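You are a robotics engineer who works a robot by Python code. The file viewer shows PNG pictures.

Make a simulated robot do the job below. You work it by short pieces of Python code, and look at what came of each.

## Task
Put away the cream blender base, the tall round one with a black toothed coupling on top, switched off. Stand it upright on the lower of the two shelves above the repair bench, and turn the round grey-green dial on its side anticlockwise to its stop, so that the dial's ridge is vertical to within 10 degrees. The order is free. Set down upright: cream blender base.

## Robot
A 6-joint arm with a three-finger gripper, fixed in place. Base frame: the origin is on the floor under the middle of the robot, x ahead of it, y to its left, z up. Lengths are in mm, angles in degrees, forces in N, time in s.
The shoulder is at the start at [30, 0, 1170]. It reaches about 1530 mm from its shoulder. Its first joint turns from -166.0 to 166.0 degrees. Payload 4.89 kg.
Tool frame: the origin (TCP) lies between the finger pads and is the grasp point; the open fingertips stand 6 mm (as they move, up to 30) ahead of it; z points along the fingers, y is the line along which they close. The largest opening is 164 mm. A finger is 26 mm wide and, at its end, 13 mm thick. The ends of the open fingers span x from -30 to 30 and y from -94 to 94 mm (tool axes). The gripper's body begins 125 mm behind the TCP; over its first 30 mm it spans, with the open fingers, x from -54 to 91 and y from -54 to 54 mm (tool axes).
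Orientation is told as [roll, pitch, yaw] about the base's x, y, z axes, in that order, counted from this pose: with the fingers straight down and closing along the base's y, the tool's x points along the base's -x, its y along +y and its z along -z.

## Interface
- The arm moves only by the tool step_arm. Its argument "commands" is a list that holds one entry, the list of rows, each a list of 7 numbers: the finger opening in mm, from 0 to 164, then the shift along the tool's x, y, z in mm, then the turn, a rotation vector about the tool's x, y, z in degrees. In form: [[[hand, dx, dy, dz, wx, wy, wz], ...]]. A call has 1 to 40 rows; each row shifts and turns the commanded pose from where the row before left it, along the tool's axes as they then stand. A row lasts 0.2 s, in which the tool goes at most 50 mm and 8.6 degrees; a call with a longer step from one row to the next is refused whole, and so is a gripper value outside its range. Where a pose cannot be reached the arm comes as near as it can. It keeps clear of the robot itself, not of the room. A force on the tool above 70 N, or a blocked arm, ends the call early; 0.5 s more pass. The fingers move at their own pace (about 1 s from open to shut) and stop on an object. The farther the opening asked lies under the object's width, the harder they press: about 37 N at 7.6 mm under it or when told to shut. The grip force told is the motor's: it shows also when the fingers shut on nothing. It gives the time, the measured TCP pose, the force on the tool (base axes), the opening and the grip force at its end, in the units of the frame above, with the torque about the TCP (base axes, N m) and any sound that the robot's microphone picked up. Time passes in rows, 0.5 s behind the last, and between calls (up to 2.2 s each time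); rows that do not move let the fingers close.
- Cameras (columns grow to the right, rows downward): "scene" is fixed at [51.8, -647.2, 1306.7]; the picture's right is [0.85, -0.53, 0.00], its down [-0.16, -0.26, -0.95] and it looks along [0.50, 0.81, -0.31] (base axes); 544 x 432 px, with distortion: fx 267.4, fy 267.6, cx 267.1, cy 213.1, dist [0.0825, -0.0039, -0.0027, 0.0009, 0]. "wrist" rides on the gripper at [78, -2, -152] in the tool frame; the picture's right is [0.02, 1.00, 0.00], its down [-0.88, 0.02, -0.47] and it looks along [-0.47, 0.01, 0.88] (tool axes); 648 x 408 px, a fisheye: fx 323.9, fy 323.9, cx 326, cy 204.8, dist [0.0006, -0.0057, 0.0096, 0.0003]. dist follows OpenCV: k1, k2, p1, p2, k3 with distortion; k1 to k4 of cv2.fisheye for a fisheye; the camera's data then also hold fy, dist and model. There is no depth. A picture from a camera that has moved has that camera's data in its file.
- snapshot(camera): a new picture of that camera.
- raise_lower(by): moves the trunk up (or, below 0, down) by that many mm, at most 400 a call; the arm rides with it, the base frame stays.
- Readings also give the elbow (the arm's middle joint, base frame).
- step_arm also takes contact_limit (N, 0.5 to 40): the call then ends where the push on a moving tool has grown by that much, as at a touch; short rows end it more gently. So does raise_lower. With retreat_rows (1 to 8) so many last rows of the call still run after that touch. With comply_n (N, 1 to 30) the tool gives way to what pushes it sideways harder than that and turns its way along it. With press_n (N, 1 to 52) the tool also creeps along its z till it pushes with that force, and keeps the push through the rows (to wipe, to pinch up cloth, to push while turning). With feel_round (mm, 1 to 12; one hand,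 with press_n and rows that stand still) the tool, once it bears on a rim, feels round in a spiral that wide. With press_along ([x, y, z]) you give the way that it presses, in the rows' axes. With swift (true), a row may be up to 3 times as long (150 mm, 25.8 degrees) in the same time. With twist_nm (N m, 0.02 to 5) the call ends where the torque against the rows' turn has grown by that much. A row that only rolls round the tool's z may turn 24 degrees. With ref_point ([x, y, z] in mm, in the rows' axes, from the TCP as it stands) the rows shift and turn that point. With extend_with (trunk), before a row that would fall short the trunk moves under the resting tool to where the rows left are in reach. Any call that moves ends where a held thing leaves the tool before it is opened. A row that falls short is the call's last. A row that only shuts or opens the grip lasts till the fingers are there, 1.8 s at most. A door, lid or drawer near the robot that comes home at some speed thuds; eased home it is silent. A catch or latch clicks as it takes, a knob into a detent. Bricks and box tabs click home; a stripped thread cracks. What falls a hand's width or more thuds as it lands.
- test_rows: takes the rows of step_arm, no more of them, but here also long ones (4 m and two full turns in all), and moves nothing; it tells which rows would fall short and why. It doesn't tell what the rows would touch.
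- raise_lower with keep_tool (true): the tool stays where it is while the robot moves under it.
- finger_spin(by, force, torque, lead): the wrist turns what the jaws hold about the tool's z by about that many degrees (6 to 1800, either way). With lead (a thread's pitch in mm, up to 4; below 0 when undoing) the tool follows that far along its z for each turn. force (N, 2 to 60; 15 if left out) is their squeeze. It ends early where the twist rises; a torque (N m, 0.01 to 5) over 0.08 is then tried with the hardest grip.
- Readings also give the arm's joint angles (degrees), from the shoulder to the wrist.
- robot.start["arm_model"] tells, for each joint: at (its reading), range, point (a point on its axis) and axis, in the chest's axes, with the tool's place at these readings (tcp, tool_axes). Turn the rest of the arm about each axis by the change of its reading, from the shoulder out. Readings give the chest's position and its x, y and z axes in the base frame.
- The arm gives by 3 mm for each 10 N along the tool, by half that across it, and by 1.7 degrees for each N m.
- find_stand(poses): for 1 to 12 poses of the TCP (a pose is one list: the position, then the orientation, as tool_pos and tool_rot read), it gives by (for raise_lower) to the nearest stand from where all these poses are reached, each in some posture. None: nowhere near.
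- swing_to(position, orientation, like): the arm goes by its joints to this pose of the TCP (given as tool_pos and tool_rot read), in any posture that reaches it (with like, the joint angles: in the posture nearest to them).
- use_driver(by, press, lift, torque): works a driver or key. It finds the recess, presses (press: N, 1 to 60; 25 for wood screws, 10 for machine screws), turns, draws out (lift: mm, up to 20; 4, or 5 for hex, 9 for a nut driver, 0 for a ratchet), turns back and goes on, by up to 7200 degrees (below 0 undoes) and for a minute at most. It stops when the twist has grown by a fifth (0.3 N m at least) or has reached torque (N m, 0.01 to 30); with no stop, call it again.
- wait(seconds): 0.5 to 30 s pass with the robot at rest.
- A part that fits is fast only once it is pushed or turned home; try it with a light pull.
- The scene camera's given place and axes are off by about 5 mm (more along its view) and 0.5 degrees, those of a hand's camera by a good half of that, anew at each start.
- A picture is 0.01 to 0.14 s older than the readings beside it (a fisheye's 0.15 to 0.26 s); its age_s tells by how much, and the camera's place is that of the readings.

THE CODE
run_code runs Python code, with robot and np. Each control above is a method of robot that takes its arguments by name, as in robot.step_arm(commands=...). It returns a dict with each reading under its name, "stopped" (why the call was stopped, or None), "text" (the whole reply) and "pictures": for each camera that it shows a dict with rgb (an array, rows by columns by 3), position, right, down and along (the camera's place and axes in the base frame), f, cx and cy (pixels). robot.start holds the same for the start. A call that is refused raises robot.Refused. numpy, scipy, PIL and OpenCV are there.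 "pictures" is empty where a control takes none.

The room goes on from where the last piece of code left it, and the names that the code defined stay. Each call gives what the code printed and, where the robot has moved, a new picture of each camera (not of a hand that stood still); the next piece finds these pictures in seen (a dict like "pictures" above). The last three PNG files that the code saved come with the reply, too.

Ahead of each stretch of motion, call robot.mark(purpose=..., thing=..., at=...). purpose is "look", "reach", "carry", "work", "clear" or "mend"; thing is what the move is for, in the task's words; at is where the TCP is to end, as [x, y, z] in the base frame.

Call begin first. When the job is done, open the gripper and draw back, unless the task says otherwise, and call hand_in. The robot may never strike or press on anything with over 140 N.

Request:
begin()

```text
The code runs in /workdir/runs/start0.
t: 0.0
tool_pos: [360.6, 392.9, 1101.7]
tool_rot: [0.0, 0.0, 0.0]
ft_force: [0.2, -0.3, 0.2]
ft_torque: [0.03, -0.01, 0.0]
gripper_width: 163.5
grasp_force: 0.0
joint angles: [-50.0, 0.5, 0.0, 131.7, 0.0, 90.0, 50.0]
elbow: [32.1, 2.7, 1760.2]
trunk travel left (down, up): [-217.0, 173.0]
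chest position: [-0.6, 0.6, 1169.9]
chest axes: [[1.0, 0.0, 0.0], [0.0, 1.0, 0.0], [0.0, 0.0, 1.0]]
at 0 s; pictures: scene, wrist
```

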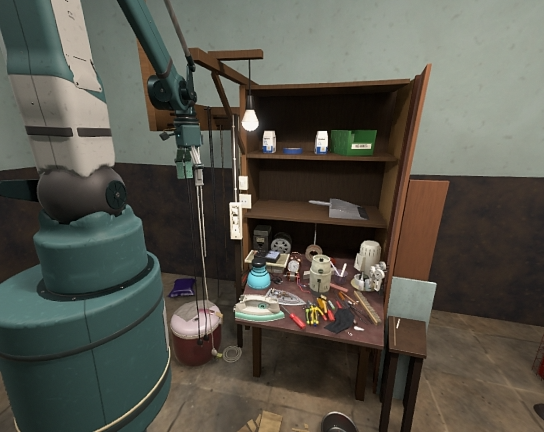

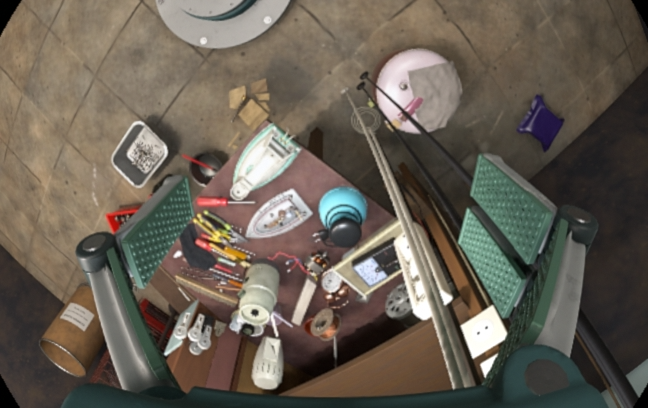

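```python
from PIL import Image
import cv2, json
s=robot.start
for k,v in s.items():
    if k!='pictures': print(k,v)
for c,p in s['pictures'].items():
    print(c,{k:v for k,v in p.items() if k!='rgb'})
def crop(p,box,sc,name):
    im=Image.fromarray(p['rgb']).crop(box)
    im=im.resize((im.width*sc,im.height*sc),Image.BICUBIC); im.save(name)
crop(s['pictures']['scene'],(220,180,420,350),6,'a.png')
crop(s['pictures']['wrist'],(160,170,460,408),4,'b.png')
crop(s['pictures']['scene'],(120,0,460,260),4,'c.png')
```

```text
stopped None
text t: 0.0
tool_pos: [360.6, 392.9, 1101.7]
tool_rot: [0.0, 0.0, 0.0]
ft_force: [0.2, -0.3, 0.2]
ft_torque: [0.03, -0.01, 0.0]
gripper_width: 163.5
grasp_force: 0.0
joint angles: [-50.0, 0.5, 0.0, 131.7, 0.0, 90.0, 50.0]
elbow: [32.1, 2.7, 1760.2]
trunk travel left (down, up): [-217.0, 173.0]
chest position: [-0.6, 0.6, 1169.9]
chest axes: [[1.0, 0.0, 0.0], [0.0, 1.0, 0.0], [0.0, 0.0, 1.0]]
t 0.0
tool_pos [360.6, 392.9, 1101.7]
tool_rot [0.0, 0.0, 0.0]
ft_force [0.2, -0.3, 0.2]
ft_torque [0.03, -0.01, 0.0]
gripper_width 163.5
grasp_force 0.0
joint angles [-50.0, 0.5, 0.0, 131.7, 0.0, 90.0, 50.0]
elbow [32.1, 2.7, 1760.2]
trunk travel left (down, up) [-217.0, 173.0]
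chest position [-0.6, 0.6, 1169.9]
chest axes [[1.0, 0.0, 0.0], [0.0, 1.0, 0.0], [0.0, 0.0, 1.0]]
arm_model {'at': [-49.99, 0.49, 0.0, 131.66, 0.0, 90.0, 49.98], 'range': [[-164.0, 164.0], [-52.0, 84.0], [0.0, 0.0], [28.0, 167.0], [-164.0, 164.0], [-115.0, 115.0], [-172.0, 172.0]], 'point': [[30.0, 0.0, -178.0], [30.0, 0.0, 0.0], [31.0, 1.2, 177.8], [33.3, 3.9, 592.8], [296.2, 317.0, 229.1], [360.5, 393.6, 229.1], [360.5, 393.6, 164.1]], 'axis': [[0.0, 0.0, -1.0], [0.0, 0.0, 0.0], [0.0, 0.0, 0.0], [0.0, 0.0, 0.0], [0.643, 0.7659, 0.0], [-0.7659, 0.643, 0.0], [0.0001, 0.0, -1.0]], 'slides': [False, False, False, False, False, False, False], 'tcp': [360.5, 393.6, -67.9], 'tool_axes': [[-1.0, -0.0001, -0.0001], [-0.0001, 1.0, 0.0], [0.0001, 0.0, -1.0]]}
scene {'position': array([  51.8, -647.2, 1306.7]), 'right': array([ 0.8496, -0.5275,  0.    ]), 'down': array([-0.1617, -0.2604, -0.9519]), 'along': array([ 0.5021,  0.8087, -0.3065]), 'f': 267.4, 'cx': 267.1, 'cy': 213.1, 'fy': 267.6, 'dist': array([ 0.0825, -0.0039, -0.0027,  0.0009,  0.    ]), 'model': 'radial', 'age_s': 0.048}
wrist {'position': array([ 282.4,  391.4, 1253. ]), 'right': array([-2.110e-02,  9.998e-01,  1.000e-04]), 'down': array([0.8804, 0.0185, 0.474 ]), 'along': array([ 0.4739,  0.01  , -0.8806]), 'f': 323.9, 'cx': 326.0, 'cy': 204.8, 'fy': 323.9, 'dist': array([ 0.0006, -0.0057,  0.0096,  0.0003]), 'model': 'fisheye', 'age_s': 0.18}
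at 0 s; pictures: a.png, b.png, c.png
```

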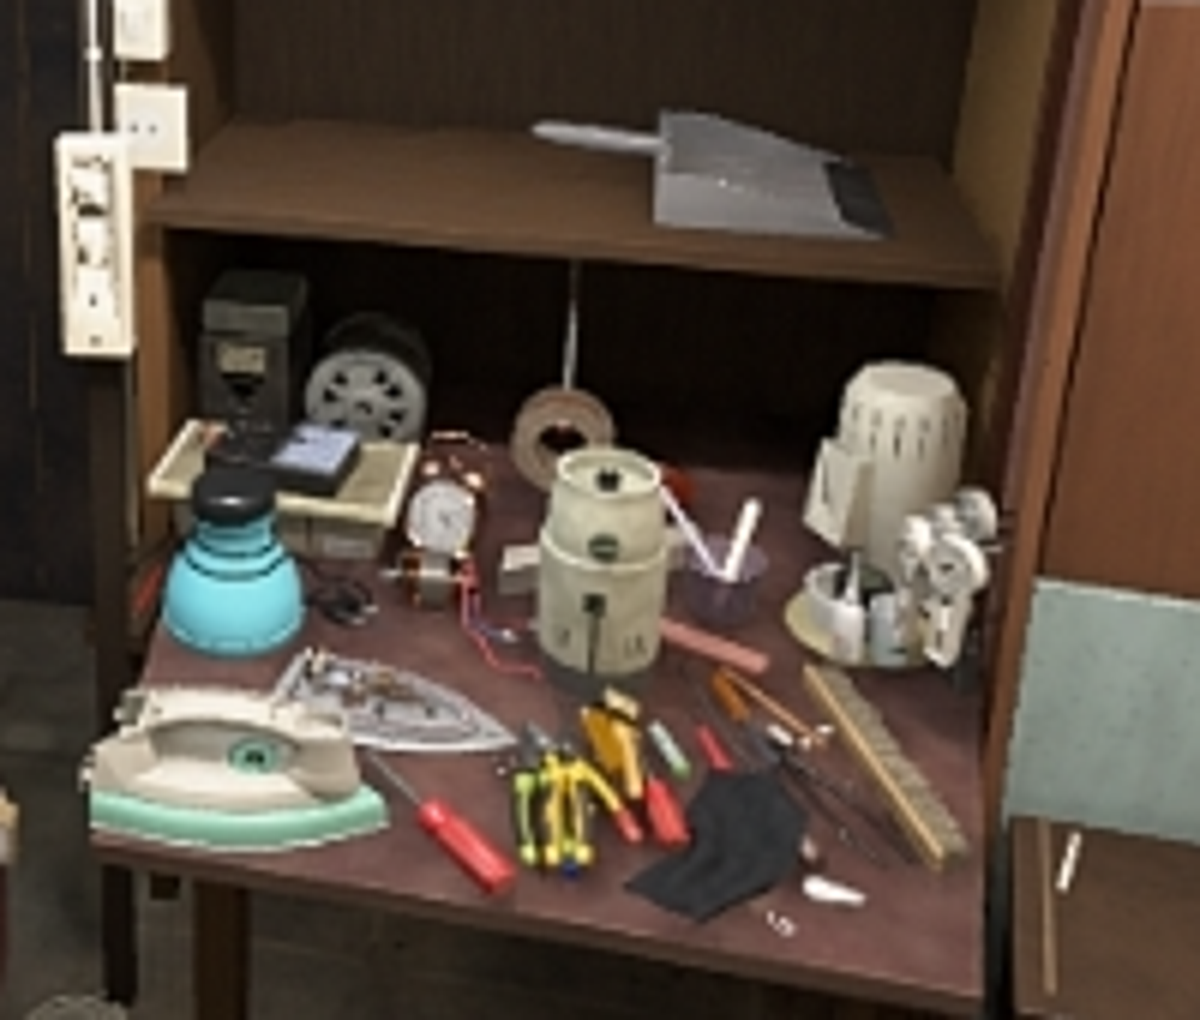

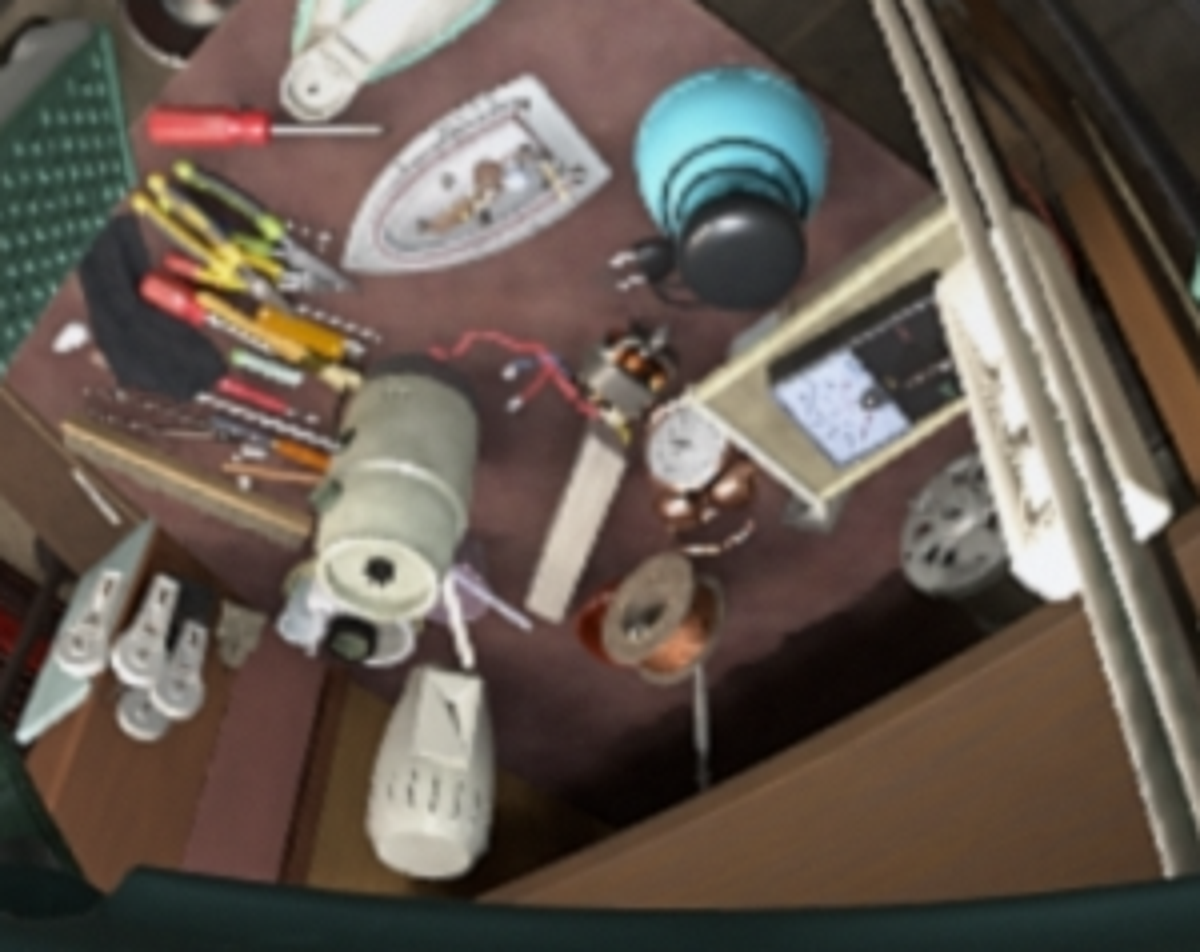

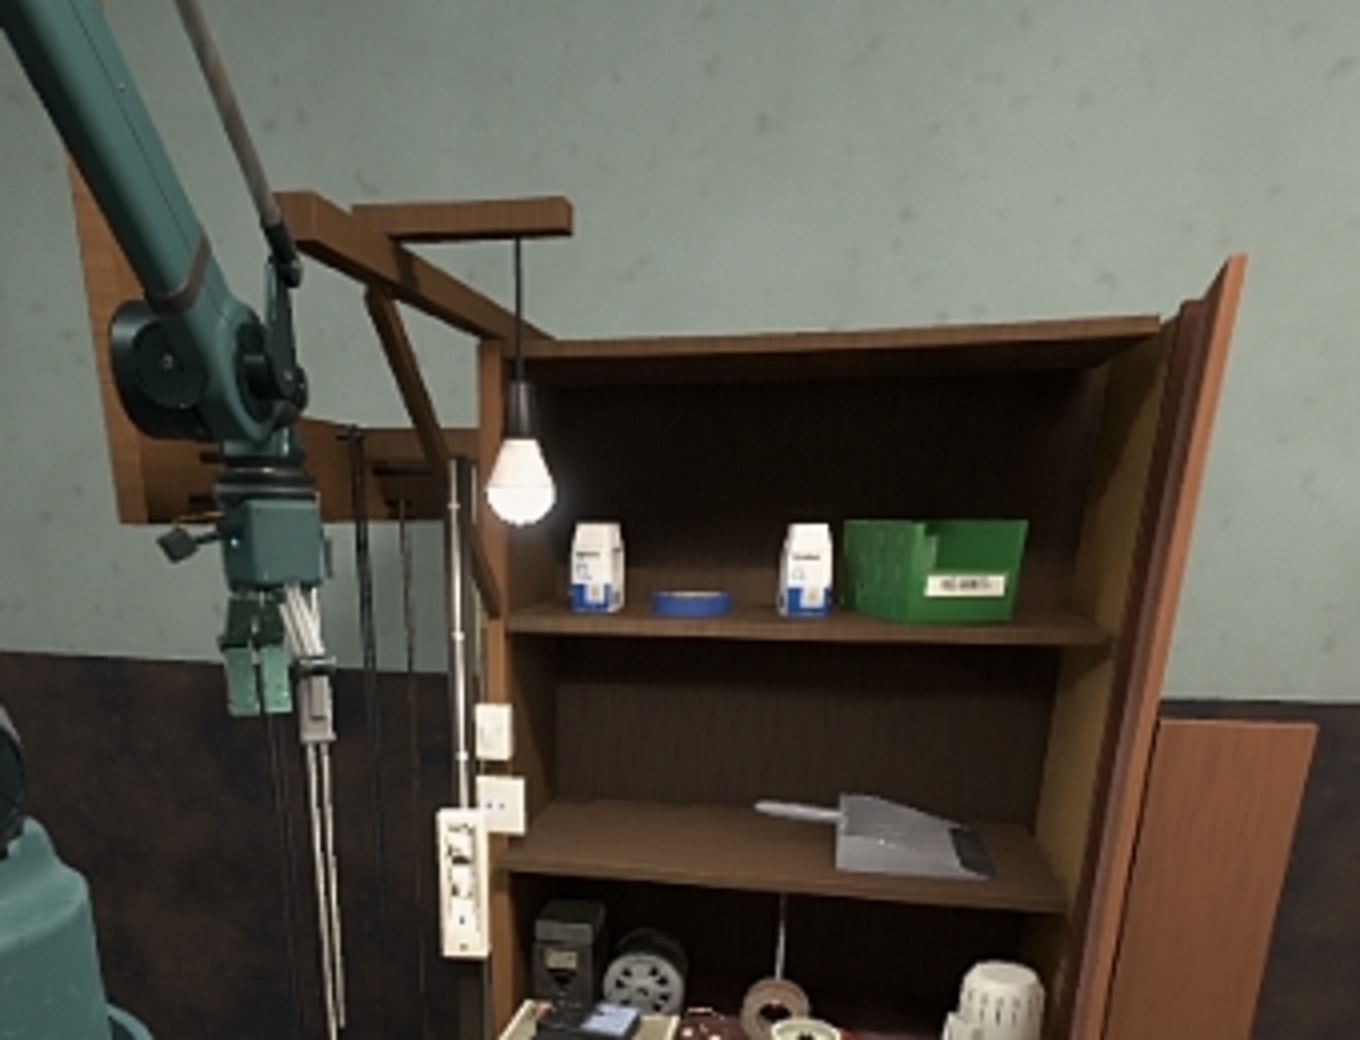

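```python
from scipy.spatial.transform import Rotation as Ro
np.set_printoptions(precision=1,suppress=True)
def KK(p): return np.array([[p['f'],0,p['cx']],[0,p.get('fy',p['f']),p['cy']],[0,0,1.]])
def RR(p): return np.array([p['right'],p['down'],p['along']]).T
def ray(p,u,v):
    pt=np.array([[[u,v]]],float)
    if p['model']=='fisheye': n=cv2.fisheye.undistortPoints(pt,KK(p),np.array(p['dist'],float))[0,0]
    else: n=cv2.undistortPoints(pt,KK(p),np.array(p['dist'],float))[0,0]
    d=RR(p)@np.array([n[0],n[1],1]); return np.array(p['position'],float),d/np.linalg.norm(d)
def proj(p,X):
    X=np.atleast_2d(np.array(X,float)); c=(X-p['position'])@RR(p)
    if p['model']=='fisheye':
        r=np.hypot(c[:,0],c[:,1]); th=np.arctan2(r,c[:,2]); k=p['dist']
        td=th*(1+k[0]*th**2+k[1]*th**4+k[2]*th**6+k[3]*th**8)
        return np.stack([p['cx']+p['f']*td*c[:,0]/r,p['cy']+p['fy']*td*c[:,1]/r],1)
    return cv2.projectPoints(c,np.zeros(3),np.zeros(3),KK(p),np.array(p['dist'],float))[0][:,0]
def tri(*obs):
    A=np.zeros((3,3));b=np.zeros(3);rs=[ray(*o) for o in obs]
    for o,d in rs:
        M=np.eye(3)-np.outer(d,d);A+=M;b+=M@o
    X=np.linalg.solve(A,b)
    return X,[round(float(np.linalg.norm(np.cross(X-o,d))),1) for o,d in rs]
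def onz(p,u,v,z):
    o,d=ray(p,u,v); return o+d*(z-o[2])/d[2]
S0=s['pictures']['scene'];W0=s['pictures']['wrist']
def sa(x,y): return (S0,220+(x+.5)/6-.5,180+(y+.5)/6-.5)
def wb(x,y): return (W0,160+(x+.5)/4-.5,170+(y+.5)/4-.5)
def sc(x,y): return (S0,120+(x+.5)/4-.5,(y+.5)/4-.5)
print('coupling',tri(sa(608,477),wb(379,571)))
print('dial',tri(sa(603,547),wb(322,492)))
print('blue top',tri(sa(235,486),wb(743,254)))
print('iron tip',tri(sa(517,742),wb(343,268)))
print('red driver end',tri(sa(503,882),wb(150,126)))
print('clock',tri(sa(443,515),wb(686,447)))
print('white top',tri(sa(905,380),wb(425,843)))
print('white bit',tri(sa(830,888),wb(70,337)))
print('spool',tri(sa(562,437),wb(645,615)))
crop(S0,(295,240,350,305),16,'a.png')
crop(W0,(220,245,300,345),10,'b.png')
crop(W0,(324,0,648,408),3,'c.png')
```

```text
coupling (array([902.1, 220.5, 689.2]), [1.5, 1.5])
dial (array([864. , 181.5, 656.3]), [2.3, 2.3])
blue top (array([679.9, 443.8, 642.2]), [2.4, 2.4])
iron tip (array([782.1, 176.6, 512.5]), [4.4, 4.4])
red driver end (array([667.2,  54.4, 521.7]), [4.3, 4.3])
clock (array([891.7, 419.2, 565.8]), [4.1, 4.1])
white top (array([1250.5,  212.6,  692.9]), [3.0, 3.0])
white bit (array([861. , -56.4, 512.1]), [1.8, 1.8])
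spool (array([1007.7,  392.1,  626.2]), [1.8, 1.8])
at 0 s; pictures: a.png, b.png, c.png
```

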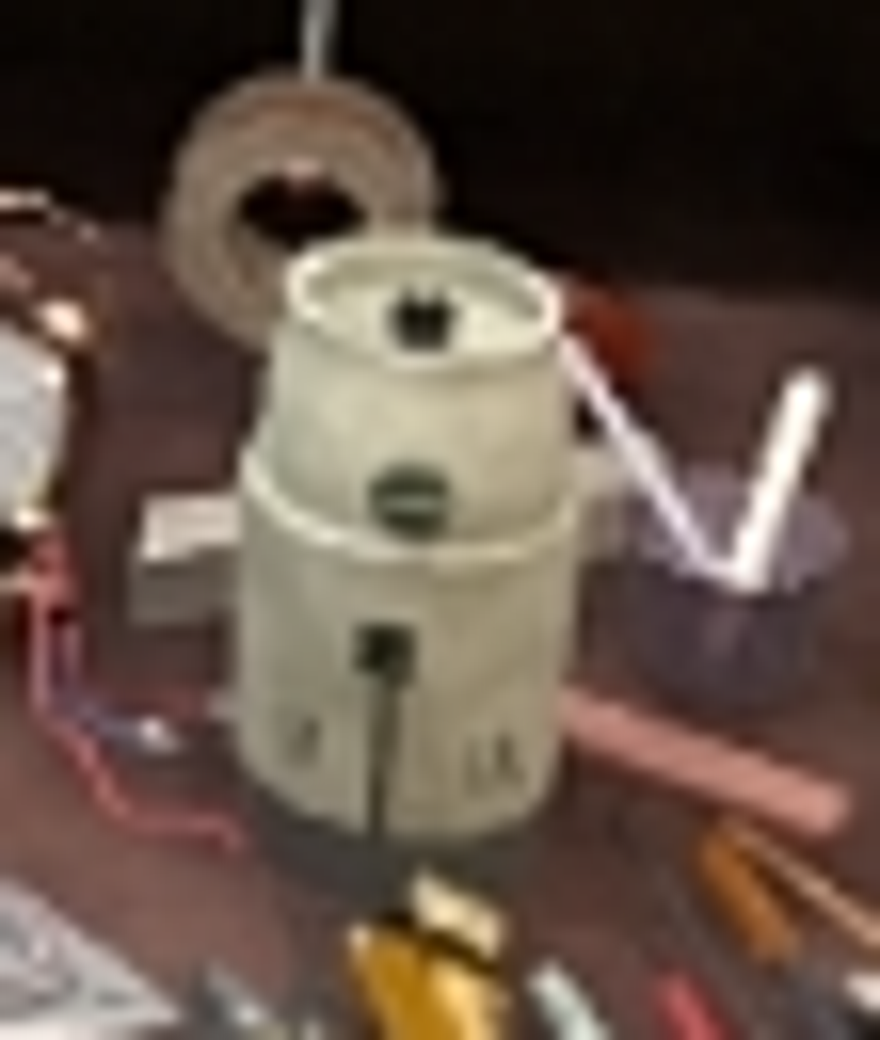

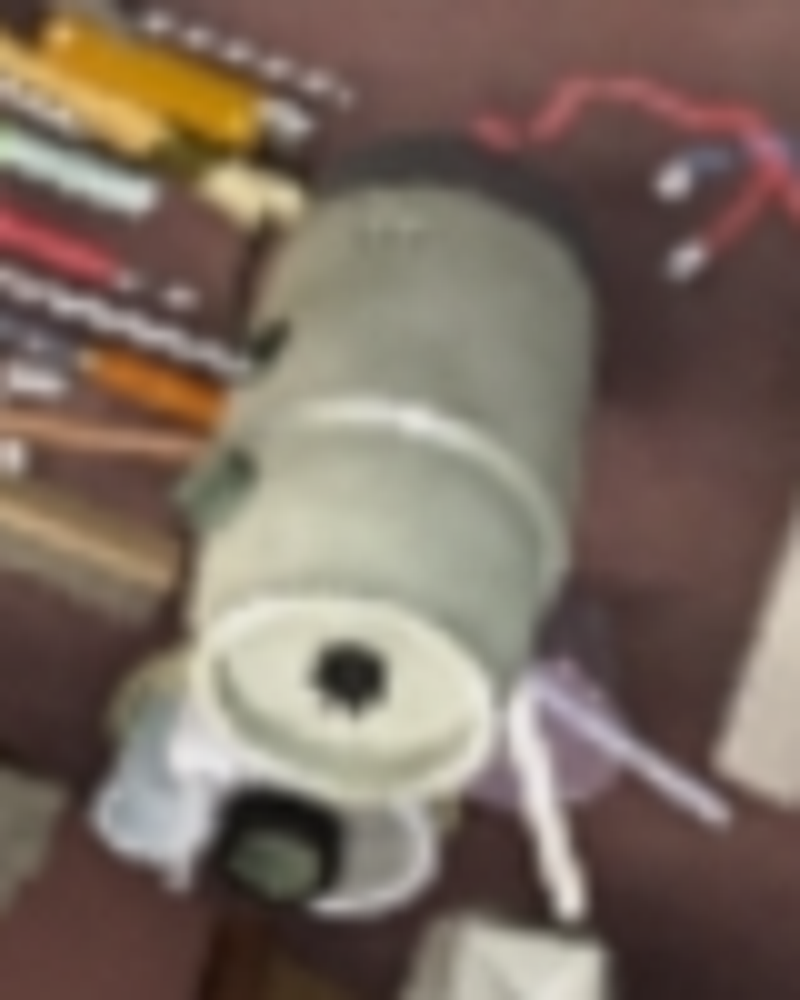

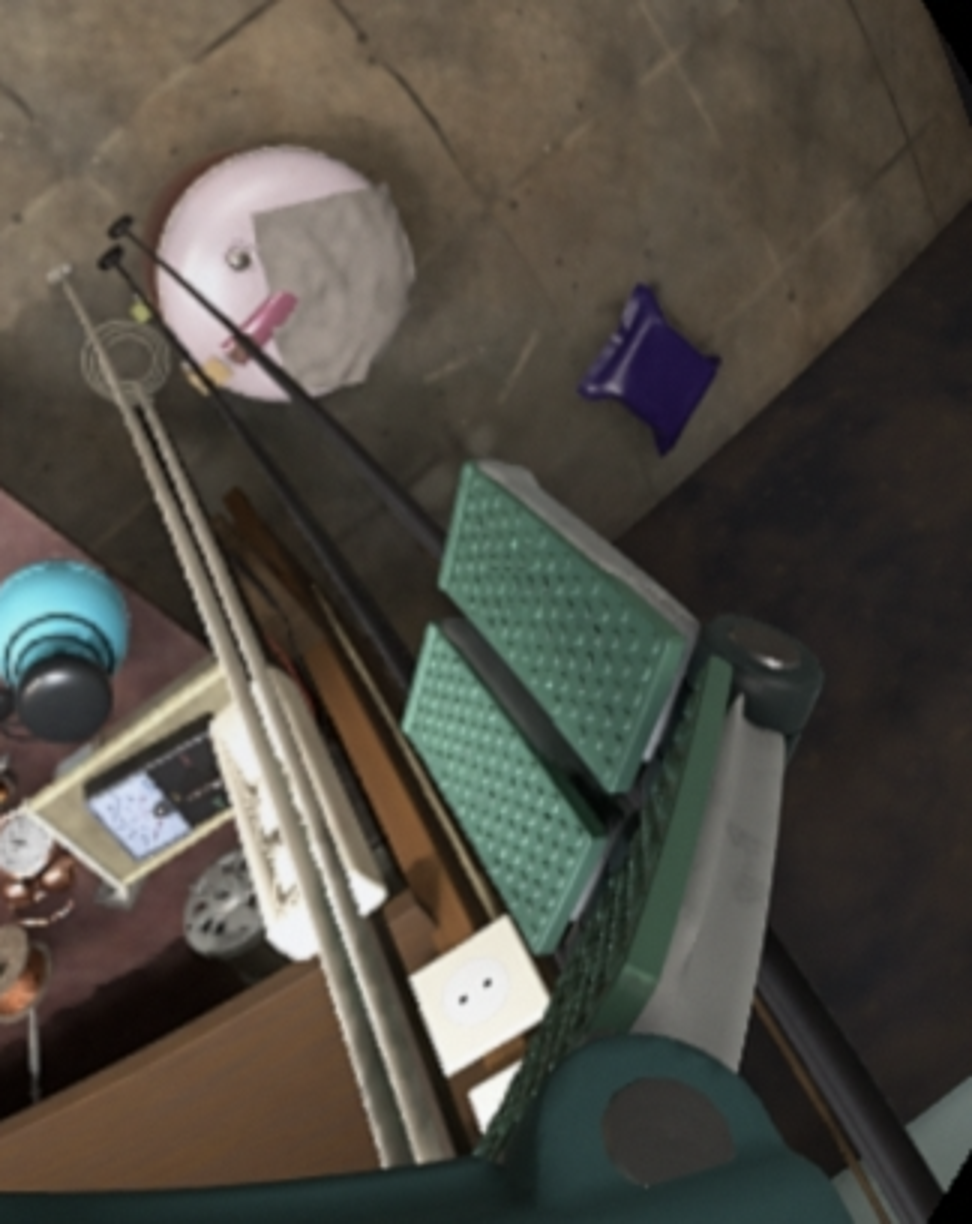

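```python
zb=505
print('bench FL',onz(*sa(95,845),zb),'FR',onz(*sa(985,1003),zb), 'wrist corner',onz(W0,268,119,zb))
print('bench left edge',onz(*wb(700,0),zb),onz(*wb(930,185),zb))
print('bench front edge',onz(*wb(240,0),zb),onz(*wb(10,380),zb))
def wc(x,y): return (W0,324+(x+.5)/3-.5,(y+.5)/3-.5)
print('socket',tri(sa(143,128),wc(475,991)))
print('shelf FL corner',tri(sa(150,212),wc(410,893)))
print('strip bottom',tri(sa(95,355),wc(230,705)))
print('strip top',tri(sa(95,135),wc(330,940)))
print('pink knob',tri((S0,197,311),wc(238,258)))
print('coil',tri((S0,232,353),wc(127,362)))
crop(S0,(130,30,280,200),7,'a.png')
crop(S0,(150,170,280,380),6,'b.png')
im=S0['rgb'].astype(float)/255
g=dict(S0);g['rgb']=(im**0.55*255).astype(np.uint8)
crop(g,(230,60,440,300),5,'c.png')
```

```text
bench FL [448.1 251.7 505. ] FR [ 868.3 -167.8  505. ] wrist corner [457.3 257.8 505. ]
bench left edge [585.1 419.3 505. ] [715.3 579.9 505. ]
bench front edge [587.8 123.8 505. ] [ 918.4 -131.2  505. ]
socket (array([722.7, 688.1, 903.6]), [3.1, 3.1])
shelf FL corner (array([714.7, 666.2, 824.2]), [0.5, 0.5])
strip bottom (array([601. , 538.2, 753.7]), [9.2, 9.2])
strip top (array([611.4, 551.8, 947.3]), [6.1, 6.1])
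pink knob (array([384.5, 610.3, 345.3]), [2.0, 2.0])
coil (array([561.1, 554.2,  21. ]), [8.5, 8.5])
at 0 s; pictures: a.png, b.png, c.png
```

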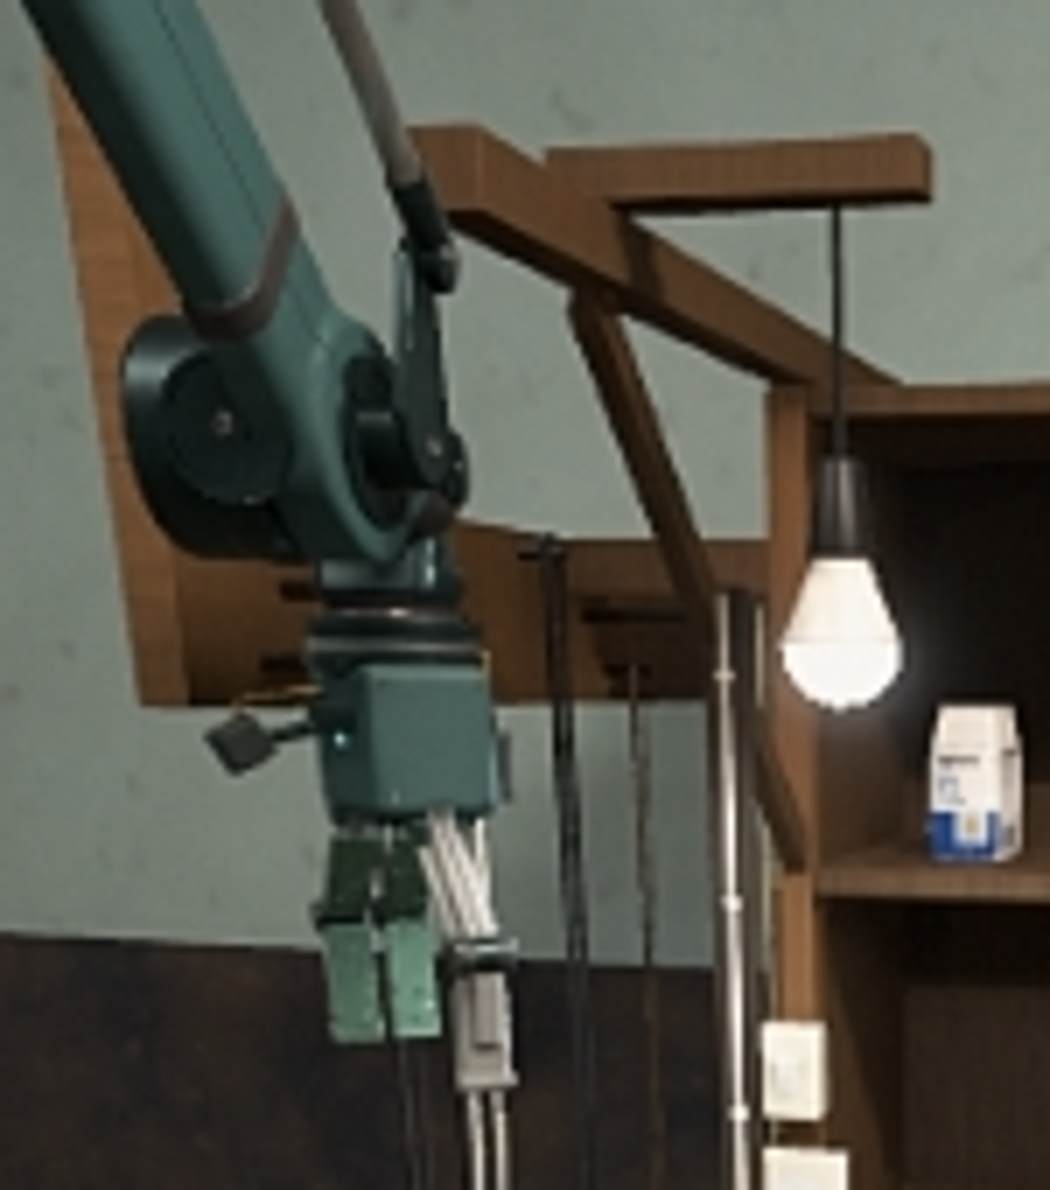

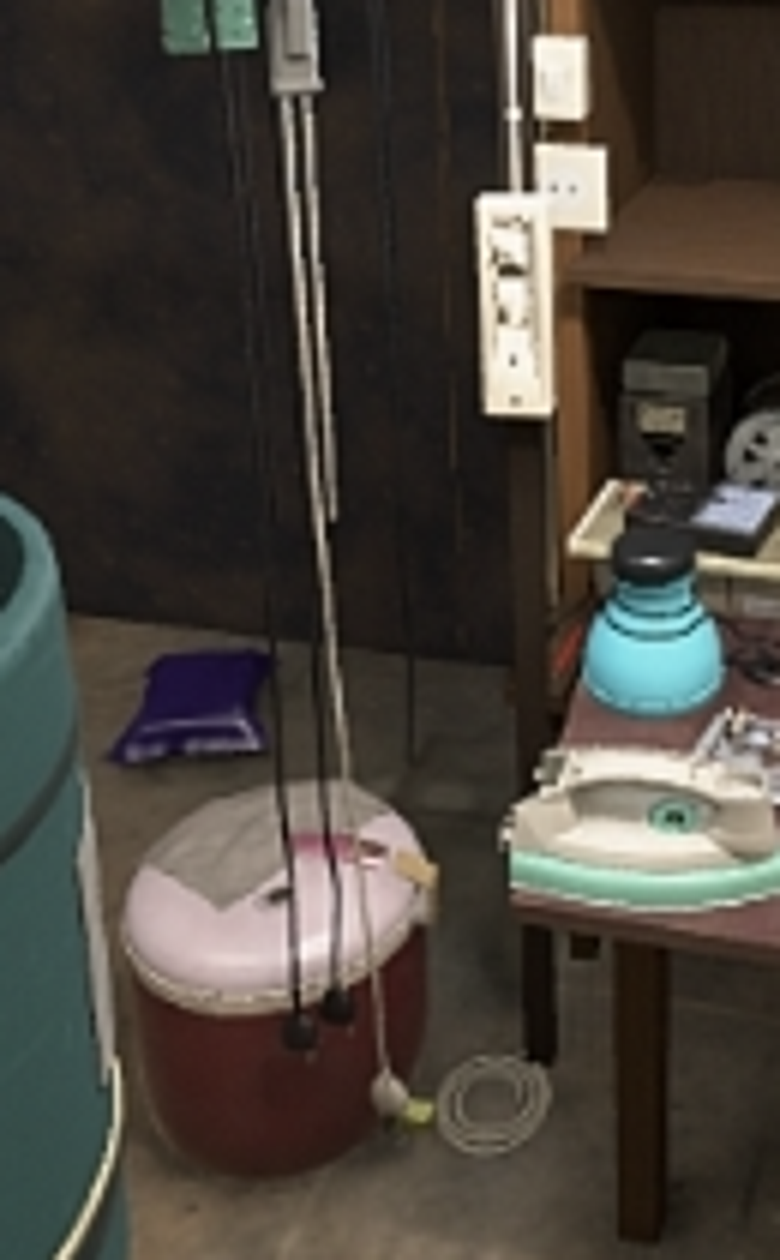

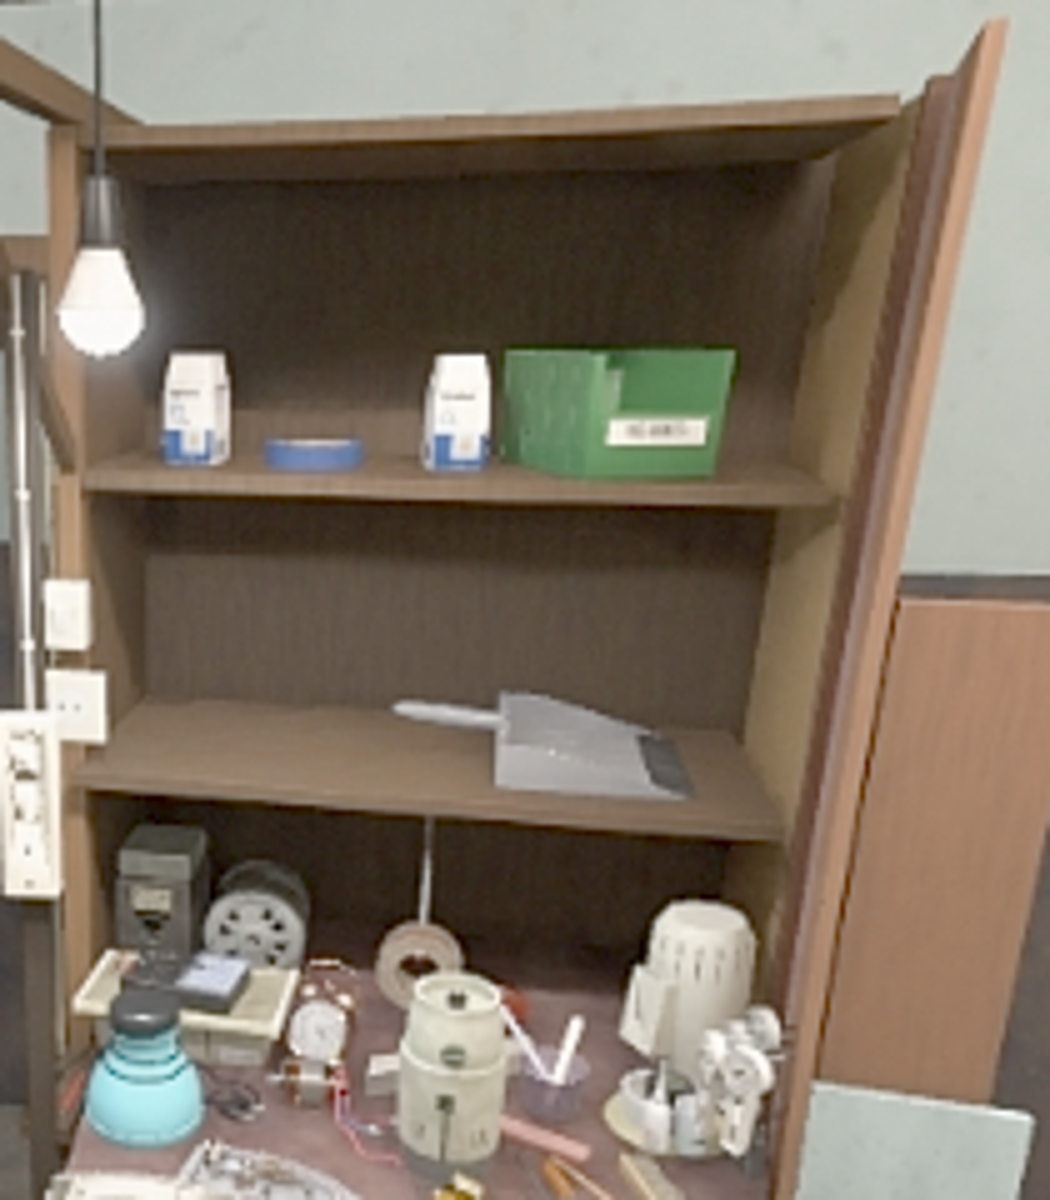

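```python
def sg(x,y): return (S0,230+(x+.5)/5-.5,60+(y+.5)/5-.5)
def sl(x,y): return (S0,150+(x+.5)/6-.5,170+(y+.5)/6-.5)
def su(x,y): return (S0,130+(x+.5)/7-.5,30+(y+.5)/7-.5)
def plane(a,b):
    o,d1=ray(*a);_,d2=ray(*b);n=np.cross(d1,d2);n/=np.linalg.norm(n);return n,n@o
def hit(a,pl):
    o,d=ray(*a);return o+d*(pl[1]-pl[0]@o)/(pl[0]@d)
pw=plane(wb(500,902),wb(1080,622))
print('shelf top front edge',hit(sg(75,773),pw),hit(sg(430,800),pw),hit(sg(780,825),pw))
pw=plane(wb(470,902),wb(1060,608))
print('shelf bottom front edge',hit(sg(80,790),pw),hit(sg(430,815),pw),hit(sg(780,840),pw))
print('plug white',tri(sl(388,1093),wc(60,272)))
print('plug b1',tri(sl(298,1033),wc(120,228)))
print('plug b2',tri(sl(336,1005),wc(110,259)))
# cords (vertical): top-view intersection
def xyint(a,b):
    o1,d1=ray(*a);o2,d2=ray(*b)
    t=np.linalg.solve(np.array([d1[:2],-d2[:2]]).T,(o2-o1)[:2]);return o1+d1*t[0],o2+d2*t[1]
print('white cord',xyint(sl(290,110),wc(395,1160)),xyint(sl(308,110),wc(435,1160)))
print('black cord',xyint(sl(225,70),wc(880,1150)),xyint(sl(243,70),wc(560,770)))
print(proj(S0,[[360.6,392.9,1101.7],[360.6,392.9+88,1096],[360.6,392.9-88,1096],[282.4,391.4,1253]]))
print(su(385,1040)[1:],su(485,1085)[1:],su(240,745)[1:])
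```

```text
shelf top front edge [732.4 701.4 815.3] [1010.4  392.6  821.9] [1240.6  132.4  829.8]
shelf bottom front edge [739.5 703.6 792.2] [1018.4  399.9  800.6] [1256.9  140.8  807.6]
plug white (array([422.2, 453.7, 188.6]), [9.1, 9.1])
plug b1 (array([365.7, 511.7, 233.7]), [9.8, 9.8])
plug b2 (array([396.6, 500.3, 256.4]), [9.6, 9.6])
white cord (array([ 387.4,  441.2, 1062.1]), array([ 387.4,  441.2, 1196.9])) (array([ 404.6,  455.5, 1057.5]), array([ 404.6,  455.5, 1188.7]))
black cord (array([ 356.6,  481.3, 1086.4]), array([ 356.6,  481.3, 1225.9])) (array([ 369.9,  484.6, 1084.6]), array([ 369.9,  484.6, 1140.7]))
[[194.3 181.1]
 [187.9 178.9]
 [201.9 186.6]
 [168.7 141.1]]
(184.57142857142856, 178.14285714285714) (198.85714285714286, 184.57142857142858) (163.85714285714286, 136.0)
at 0 s; pictures: none, as the robot has not moved
```

```python
from scipy.optimize import least_squares
def adj(p,rv,dt=np.zeros(3)):
    q=dict(p);R=RR(p)@Ro.from_rotvec(np.radians(rv)).as_matrix()
    q['right'],q['down'],q['along']=R.T;q['position']=np.array(p['position'])+RR(p)@dt;return q
pairs=[(sa(608,477),wb(379,571)),(sa(235,486),wb(743,254)),(sa(517,742),wb(343,268)),(sa(503,882),wb(150,126)),(sa(443,515),wb(686,447)),(sa(905,380),wb(425,843)),(sa(830,888),wb(70,337)),(sa(562,437),wb(645,615)),(sa(143,128),wc(475,991)),(sl(388,1093),wc(60,272)),(sl(298,1033),wc(120,228)),(sl(336,1005),wc(110,259)),(sl(493,1103),wc(127,362)),(sl(418,1110),wc(142,312))]
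known=[([360.6,392.9+84,1096],su(385,1040)[1:]),([360.6,392.9-90,1096],su(485,1085)[1:])]
def res(x):
    S=adj(S0,x[:3],x[3:6]);W=adj(W0,x[6:9],x[9:12]);r=[]
    for a,b in pairs:
        X,_=tri((S,)+a[1:],(W,)+b[1:])
        r+=list((proj(S,X)[0]-a[1:])/.5)+list((proj(W,X)[0]-b[1:])/.5)
    for X,uv in known: r+=list((proj(S,X)[0]-uv)/.5)
    return np.r_[r,x[:3]/.5,x[3:6]/5,x[6:9]/.3,x[9:]/3]
f=least_squares(res,np.zeros(12),diff_step=None,x_scale=1,method='lm');print(np.round(f.x,2).tolist(),np.round(f.fun,1))
S1=adj(S0,f.x[:3],f.x[3:6]);W1=adj(W0,f.x[6:9],f.x[9:12]);cal0=f.x.copy()
def c(a): return ((S1 if a[0] is S0 else W1),)+a[1:]
for a,b in pairs: print(tri(c(a),c(b)))
print('dial',tri(c(sa(603,547)),c(wb(322,492))))
pw=plane(c(wb(500,902)),c(wb(1080,622)))
E=[hit(c(sg(*q)),pw) for q in [(75,773),(430,800),(780,825)]];print('shelf edge',E)
print('white cord',xyint(c(sl(290,110)),c(wc(395,1160))),xyint(c(sl(308,110)),c(wc(435,1160))))
print('black cord',xyint(c(sl(225,70)),c(wc(880,1150))),xyint(c(sl(243,70)),c(wc(400,680))))
```

```text
[-0.17, 0.59, 0.06, 0.94, 2.96, 2.59, 0.08, 0.07, -0.06, 0.83, -0.56, -4.73] [-0.   0.  -0.1  0.1 -0.7  0.6 -0.4  2.   0.3 -0.3  0.1 -0.6  0.3 -0.3
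  0.1 -0.6  0.2 -0.2  0.  -0.4 -0.5  1.  -0.3  1.7 -0.1  0.1 -0.   0.1
 -0.1  0.1 -0.1  0.2  0.2 -0.2 -0.  -0.7  0.2 -0.1  0.  -0.3  0.2 -0.1
  0.  -0.4  0.2 -0.1  0.  -0.4  0.2 -0.1  0.  -0.3  0.3 -0.1  0.1 -0.5
 -0.  -1.5 -0.4  0.8 -0.3  1.2  0.1  0.2  0.6  0.5  0.3  0.2 -0.2  0.3
 -0.2 -1.6]
(array([918.3, 217.2, 676.6]), [0.1, 0.1])
(array([694.7, 446.6, 626. ]), [2.4, 2.4])
(array([794. , 172.6, 499.1]), [1.0, 1.0])
(array([675. ,  48.6, 511.6]), [0.8, 0.8])
(array([911.9, 421.8, 547.4]), [0.7, 0.7])
(array([1276.3,  209.7,  678.6]), [3.1, 3.1])
(array([871.2, -63.7, 501.4]), [0.2, 0.2])
(array([1031.1,  394. ,  608.7]), [0.3, 0.3])
(array([751.6, 710.4, 884.4]), [0.7, 0.7])
(array([429. , 454.7, 173.5]), [0.5, 0.5])
(array([372.1, 513.4, 219.5]), [0.6, 0.6])
(array([403.5, 502.1, 241.7]), [0.6, 0.6])
(array([571. , 558.4,  -3.3]), [0.6, 0.6])
(array([498. , 571.1,  17.9]), [0.9, 0.9])
dial (array([878.4, 177.4, 644.1]), [0.4, 0.4])
shelf edge [array([753.9, 705.1, 802.7]), array([1034.4,  394.3,  808.8]), array([1268.2,  130.8,  816.4])]
white cord (array([ 404.6,  451.7, 1051.4]), array([ 404.6,  451.7, 1189.9])) (array([ 422.8,  467.6, 1046.3]), array([ 422.8,  467.6, 1181.3]))
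black cord (array([ 379.8,  514.1, 1071.6]), array([ 379.8,  514.1, 1220.1])) (array([ 382.2,  478.4, 1077.5]), array([ 382.2,  478.4, 1091.3]))
at 0 s; pictures: none, as the robot has not moved
```

```python
zs=808
FL=onz(*c(sg(75,773)),zs);FR=onz(*c(sg(782,823)),zs);BL=onz(*c(sg(145,700)),zs);BR=onz(*c(sg(735,733)),zs)
print(FL,FR,BL,BR)
U=(FR-FL);print('width',np.linalg.norm(U));U/=np.linalg.norm(U);D=np.array([-U[1],U[0],0]);print('depth az',np.degrees(np.arctan2(D[1],D[0])))
def sh(X): X=np.array(X)-FL;return np.array([X@U,X@D,X[2]+zs])
print('back',sh(BL),sh(BR))
front=(D,D@FL)
print('upper shelf bottom',sh(hit(c(sg(85,490)),front)),sh(hit(c(sg(835,505)),front)))
print('top',sh(hit(c(sg(85,127)),front)),sh(hit(c(sg(898,97)),front)))
print('dustpan front',sh(onz(*c(sg(497,787)),zs)),sh(onz(*c(sg(692,797)),zs)))
for z in (30,45,60): print('handle tip',sh(onz(*c(sg(393,708)),zs+z)),'root',sh(onz(*c(sg(497,718)),zs+z)))
print('base',sh([918,217,677]),'start',sh([360,393,1100]),'cords',sh([405,452,1100]),sh([380,514,1100]),'socket',sh([751.6,710.4,884]))
for uu in (-30,-10):
  side=(U,U@FL+uu)
  print('beam end',sh(hit(c(su(475,125)),side)),sh(hit(c(su(480,210)),side)),'beam root',sh(hit(c(su(800,385)),side)),'cross',sh(hit(c(su(612,205)),side)),hit(c(su(612,205)),side))
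for zz in (1490,1510,1530): print(zz,sh(onz(*c(su(480,210)),zz)),sh(onz(*c(su(836,205)),zz+30)),onz(*c(su(836,205)),zz+30))
print('strip',[sh(tri(c(a),c(b))[0]) for a,b in [(sa(95,355),wc(230,705)),(sa(95,135),wc(330,940))]])
```

```text
[746.4 690.7 808. ] [1296.3  147.   808. ] [984.8 930.5 808. ] [1540.7  384.2  808. ]
width 773.3073044779005
depth az 45.32172998443127
back [  0.9 338.1 808. ] [780.3 340.5 808. ]
upper shelf bottom [  20.1   -0.  1136. ] [ 775.5   -0.  1135.7]
top [  29.4   -0.  1488.4] [ 768.3   -0.  1482.5]
dustpan front [485.4  56.  808. ] [694.4  67.  808. ]
handle tip [352.4 261.8 838. ] root [483.5 241.7 838. ]
handle tip [355.5 207.  853. ] root [482.3 187.5 853. ]
handle tip [358.5 152.2 868. ] root [481.1 133.4 868. ]
base [ 455.1 -216.2  677. ] start [ -65.4 -483.4 1100. ] cords [ -74.9 -409.8 1100. ] [-136.3 -383.3 1100. ] socket [-10.2  17.6 884. ]
beam end [ -30.  -404.2 1554.8] [ -30.  -406.8 1518.1] beam root [ -30.   150.6 1510.2] cross [ -30.  -225.3 1556.4] [ 566.6  551.6 1556.4]
beam end [ -10.  -447.5 1544.2] [ -10.  -450.  1509.1] beam root [ -10.    84.  1501.5] cross [ -10.  -276.1 1545.8] [ 545.1  501.4 1545.8]
1490 [  32.4 -541.6 1490. ] [ 151.4 -381.5 1520. ] [ 585.9  313.  1520. ]
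1510 [ -12.  -445.7 1510. ] [ 124.2 -284.1 1540. ] [ 634.9  401.4 1540. ]
1530 [ -56.4 -349.8 1530. ] [  96.9 -186.7 1560. ] [ 684.   489.9 1560. ]
strip [array([   9.8, -194. ,  736.7]), array([   8. , -170.5,  932.1])]
at 0 s; pictures: none, as the robot has not moved
```

```python
from scipy.interpolate import PchipInterpolator
R0=np.diag([-1.,1,-1])
def Rm(rpy): return Ro.from_euler('xyz',rpy,degrees=True).as_matrix()@R0
def rpy(R): return Ro.from_matrix(R@R0).as_euler('xyz',degrees=True)
def Rt(az,tilt,roll=0): return Rm([0,-(90-tilt),az])@Ro.from_euler('z',roll,degrees=True).as_matrix()
def us(u,w,z): X=FL+u*U+w*D;X[2]=z;return X
def ik(P,R,zsh):
    Wc=P-297*R[:,2];az=np.arctan2(Wc[1],Wc[0]-30);er=np.array([np.cos(az),np.sin(az),0]);el=np.array([-er[1],er[0],0])
    r=np.hypot(Wc[0]-30,Wc[1])-100;dz=Wc[2]-zsh;d=np.hypot(r,dz)
    a=np.arctan2(dz,r)+np.arccos((592.8**2+d*d-547.2**2)/(2*592.8*d))
    Sh=np.array([30,0,zsh]);El=Sh+592.8*(np.cos(a)*er+[0,0,np.sin(a)]);Fe=Wc-100*er
    j4=np.degrees(np.arctan2((Fe-El)@er,(Fe-El)[2]))
    L=np.array([er,el,[0,0,1]])@R;z=L[:,2];j6=np.arccos(z[0]);j5=np.arctan2(z[1],-z[2])
    B=Ro.from_euler('x',j5).as_matrix()@Ro.from_euler('y',j6).as_matrix()@np.array([[0,0,1],[0,1,0],[-1,0,0.]])
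    M=B.T@L;j7=np.arctan2(M[1,0],M[0,0])
    return dict(j=np.array([-np.degrees(az),90-np.degrees(a),j4,np.degrees(j5),np.degrees(j6),np.degrees(j7)]),Sh=Sh,El=El,Fe=Fe,Wc=Wc,el=el)
def seg(a,b,n=25): return np.linspace(a,b,n)
obst={'beam':(seg(us(12,-530,1508),us(12,0,1508)),26),'cross':(seg(us(0,-357,1543),us(195,-357,1543)),25),
 'bulb':(seg(us(144,-357,1288),us(144,-357,1520)),35),'brace':(seg(us(12,0,1160),us(12,-350,1490)),18),
 'cordw':(seg(np.array([405,452,200]),np.array([405,452,1250]),200),4),'strip':(seg(us(10,-185,730),us(10,-185,1330)),35),
 'upshelf':(seg(us(0,0,1145),us(780,0,1145),80),10),'loshelf':(seg(us(0,0,798),us(780,0,798),80),10)}
def clear(P,R,zsh):
    k=ik(P,R,zsh);up=np.array([0,0,100.])-60*k['el'];T=lambda *v:P+R@np.array(v,float)
    parts={'upper':(seg(k['Sh'],k['El']),85),'fore':(seg(k['El'],k['Fe']),60),'rod':(seg(k['El']+up,k['Fe']+up),20),'wr':(seg(k['Fe'],k['Wc']),68),
      'body':(seg(k['Wc'],T(0,0,-150)),62),'cam':(T(85,0,-160)[None],30),'f1':(seg(T(0,-50,-125),T(0,-92,-45)),20),'f1t':(seg(T(0,-92,-45),T(0,-88,0)),15),
      'f2':(np.r_[seg(T(17,50,-125),T(17,92,-45)),seg(T(-17,50,-125),T(-17,92,-45)),seg(T(17,92,-45),T(17,88,0)),seg(T(-17,92,-45),T(-17,88,0))],16)}
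    out={}
    for on,(op,orr) in obst.items():
        out[on]=min((round(np.linalg.norm(pp[:,None]-op[None],axis=2).min()-pr-orr),pn) for pn,(pp,pr) in parts.items())
    return k['j'],sorted([(v[0],v[1],o) for o,v in out.items()])[:3]
def resample(fn,step=38,ang=6.5,ease=True):
    ts=np.linspace(0,1,401);ps=[fn(t) for t in ts]
    ds=[max(np.linalg.norm(b[0]-a[0])/step,np.degrees(Ro.from_matrix(a[1].T@b[1]).magnitude())/ang)+1e-9 for a,b in zip(ps,ps[1:])]
    cs=np.r_[0,np.cumsum(ds)];L=cs[-1]
    if ease and L>2.2:
        w=np.r_[.35,.7,np.ones(int(np.ceil(L-2.1))),.7,.35]
    else: w=np.ones(max(1,int(np.ceil(L))))
    return [fn(t) for t in np.interp(np.r_[0,np.cumsum(w)]/w.sum()*L,cs,ts)]
def torows(ps,hand):
    hs=np.broadcast_to(hand,(len(ps)-1,))
    return [[float(h)]+(a[1].T@(b[0]-a[0])).tolist()+Ro.from_matrix(a[1].T@b[1]).as_rotvec(degrees=True).tolist() for a,b,h in zip(ps,ps[1:],hs)]
def pose(r): return np.array(r['tool_pos'],float),Rm(r['tool_rot'])
G=np.array([918,217,585.]);Rg=Rt(48,35)
for b in (0,100,200): print(b,ik(G-b*Rg[:,2],Rg,955)['j'])
Pv=G-200*Rg[:,2]+[0,0,215];k=ik(Pv,Rg,1170);print(Pv,k['j'],k['Wc'])
P0,Rs=pose(s);Wc0=P0-297*Rs[:,2]
cyl=lambda W:[np.hypot(W[0]-30,W[1]),np.degrees(np.arctan2(W[1],W[0]-30)),W[2]]
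kp=np.array([cyl(Wc0)+[0,90],[450,48.5,1360,0,90],[430,36,1290,6,86],[480,12,1190,27,62],cyl(k['Wc'])+[48,35]])
sp=PchipInterpolator([0,.15,.33,.65,1],kp)
def fn(t):
    r,a,z,yw,tl=sp(t);R=Rt(yw,tl);return np.array([30+r*np.cos(np.radians(a)),r*np.sin(np.radians(a)),z])+297*R[:,2],R
ps=resample(fn,42,7)
for P,R in ps: print(P,*clear(P,R,1170))
rows1=torows(ps,164);print(robot.test_rows(commands=[rows1])['text'])
```

```text
0 [ -2.9  56.1 165.8  45.4  54.7 -60.3]
100 [  2.1  48.8 166.8  47.6  58.3 -64.4]
200 [  7.9  41.2 166.1  49.8  62.7 -68.8]
[808.4  95.3 914.7] [  7.9  41.2 166.1  49.8  62.7 -68.8] [ 645.6  -85.5 1085.1]
[ 360.6  392.9 1101.7] [-49.9   0.5 131.7   0.   90.   49.9] [(4, 'rod', 'beam'), (7, 'f2', 'cordw'), (93, 'wr', 'brace')]
[ 352.2  382.2 1096.6] [-49.9  -0.4 132.4   0.   90.   49.9] [(16, 'f2', 'cordw'), (18, 'rod', 'beam'), (105, 'wr', 'brace')]
[ 337.8  360.4 1084.1] [-49.5  -1.8 134.2   0.   90.   49.5] [(30, 'f2', 'cordw'), (46, 'rod', 'beam'), (130, 'wr', 'brace')]
[ 329.3  331.8 1056.7] [-48.   -1.6 138.3  -0.   90.   47.9] [(45, 'f2', 'cordw'), (71, 'wr', 'beam'), (162, 'wr', 'brace')]
[ 348.9  304.7 1032.5] [-44.2   0.3 142.4  -0.7  89.2  42.5] [(50, 'f2', 'cordw'), (89, 'wr', 'beam'), (153, 'wr', 'bulb')]
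[ 373.5  278.3 1012. ] [-40.    2.5 146.   -1.4  88.   36.2] [(64, 'f2', 'cordw'), (108, 'wr', 'beam'), (141, 'wr', 'bulb')]
[400.3 253.4 992.4] [-35.7   5.1 149.6  -2.   86.4  29.6] [(86, 'f2', 'cordw'), (131, 'wr', 'bulb'), (132, 'wr', 'beam')]
[431.9 232.6 975.5] [-31.7   8.  152.8  -2.6  83.8  22.9] [(109, 'f2', 'cordw'), (125, 'wr', 'bulb'), (149, 'fore', 'beam')]
[467.3 215.4 962.1] [-27.9  10.7 155.5  -2.8  80.4  16.1] [(123, 'wr', 'bulb'), (133, 'f2', 'cordw'), (150, 'fore', 'beam')]
[504.6 200.7 951.5] [-24.1  13.5 157.8  -2.2  76.4   9.1] [(125, 'wr', 'bulb'), (151, 'fore', 'beam'), (157, 'f2', 'cordw')]
[543.  187.8 942.8] [-20.4  16.3 159.9  -0.5  72.    1.6] [(133, 'wr', 'bulb'), (153, 'fore', 'beam'), (183, 'f2', 'cordw')]
[582.1 175.9 935.5] [-16.5  19.3 161.9   2.6  67.5  -6.7] [(147, 'wr', 'bulb'), (158, 'fore', 'beam'), (212, 'f2', 'cordw')]
[621.2 163.9 928.3] [-12.3  22.6 164.    7.4  63.3 -16.2] [(166, 'fore', 'beam'), (169, 'wr', 'bulb'), (244, 'f2', 'cordw')]
[660.2 151.6 921.1] [ -8.   26.3 165.9  14.2  60.  -26.8] [(179, 'fore', 'beam'), (198, 'wr', 'bulb'), (267, 'f2', 'strip')]
[699.6 139.6 916.1] [ -3.7  30.1 167.   22.4  58.2 -38. ] [(198, 'fore', 'beam'), (233, 'wr', 'bulb'), (284, 'f2', 'strip')]
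[737.9 126.9 913.4] [  0.4  33.9 167.4  31.4  58.  -49.1] [(213, 'upper', 'beam'), (272, 'wr', 'bulb'), (302, 'fore', 'cross')]
[773.9 112.6 912.9] [  4.2  37.5 167.1  40.6  59.5 -59.4] [(224, 'upper', 'beam'), (294, 'fore', 'bulb'), (308, 'fore', 'cross')]
[797.3 101.3 913.9] [  6.7  39.9 166.5  46.8  61.5 -65.8] [(234, 'upper', 'beam'), (309, 'fore', 'bulb'), (310, 'upper', 'cross')]
[808.4  95.3 914.7] [  7.9  41.2 166.1  49.8  62.7 -68.8] [(240, 'upper', 'beam'), (311, 'upper', 'cross'), (318, 'fore', 'bulb')]
every row is in reach
at 2 s; pictures: scene, wrist
```

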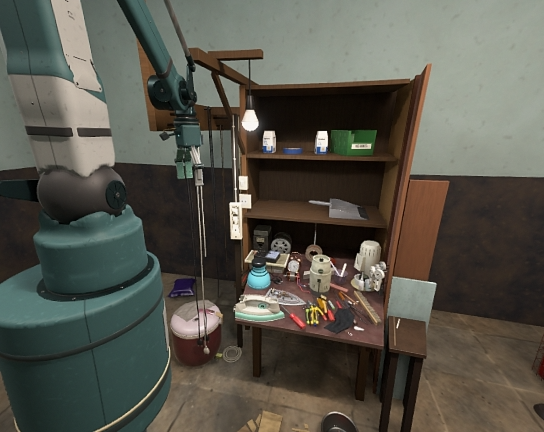

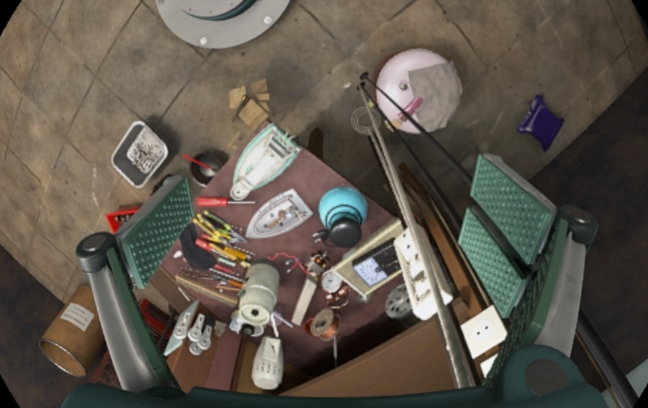

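```python
a=robot.snapshot(camera='wrist');b=robot.snapshot(camera='scene');print(a['text'])
Wn=a['pictures']['wrist'];Sn=b['pictures']['scene']
crop(Wn,(324,0,648,408),3,'a.png');crop(Sn,(150,170,280,380),6,'b.png');crop(Sn,(130,30,280,200),7,'c.png')
```

```text
taken
at 5 s; pictures: a.png, b.png, c.png
```

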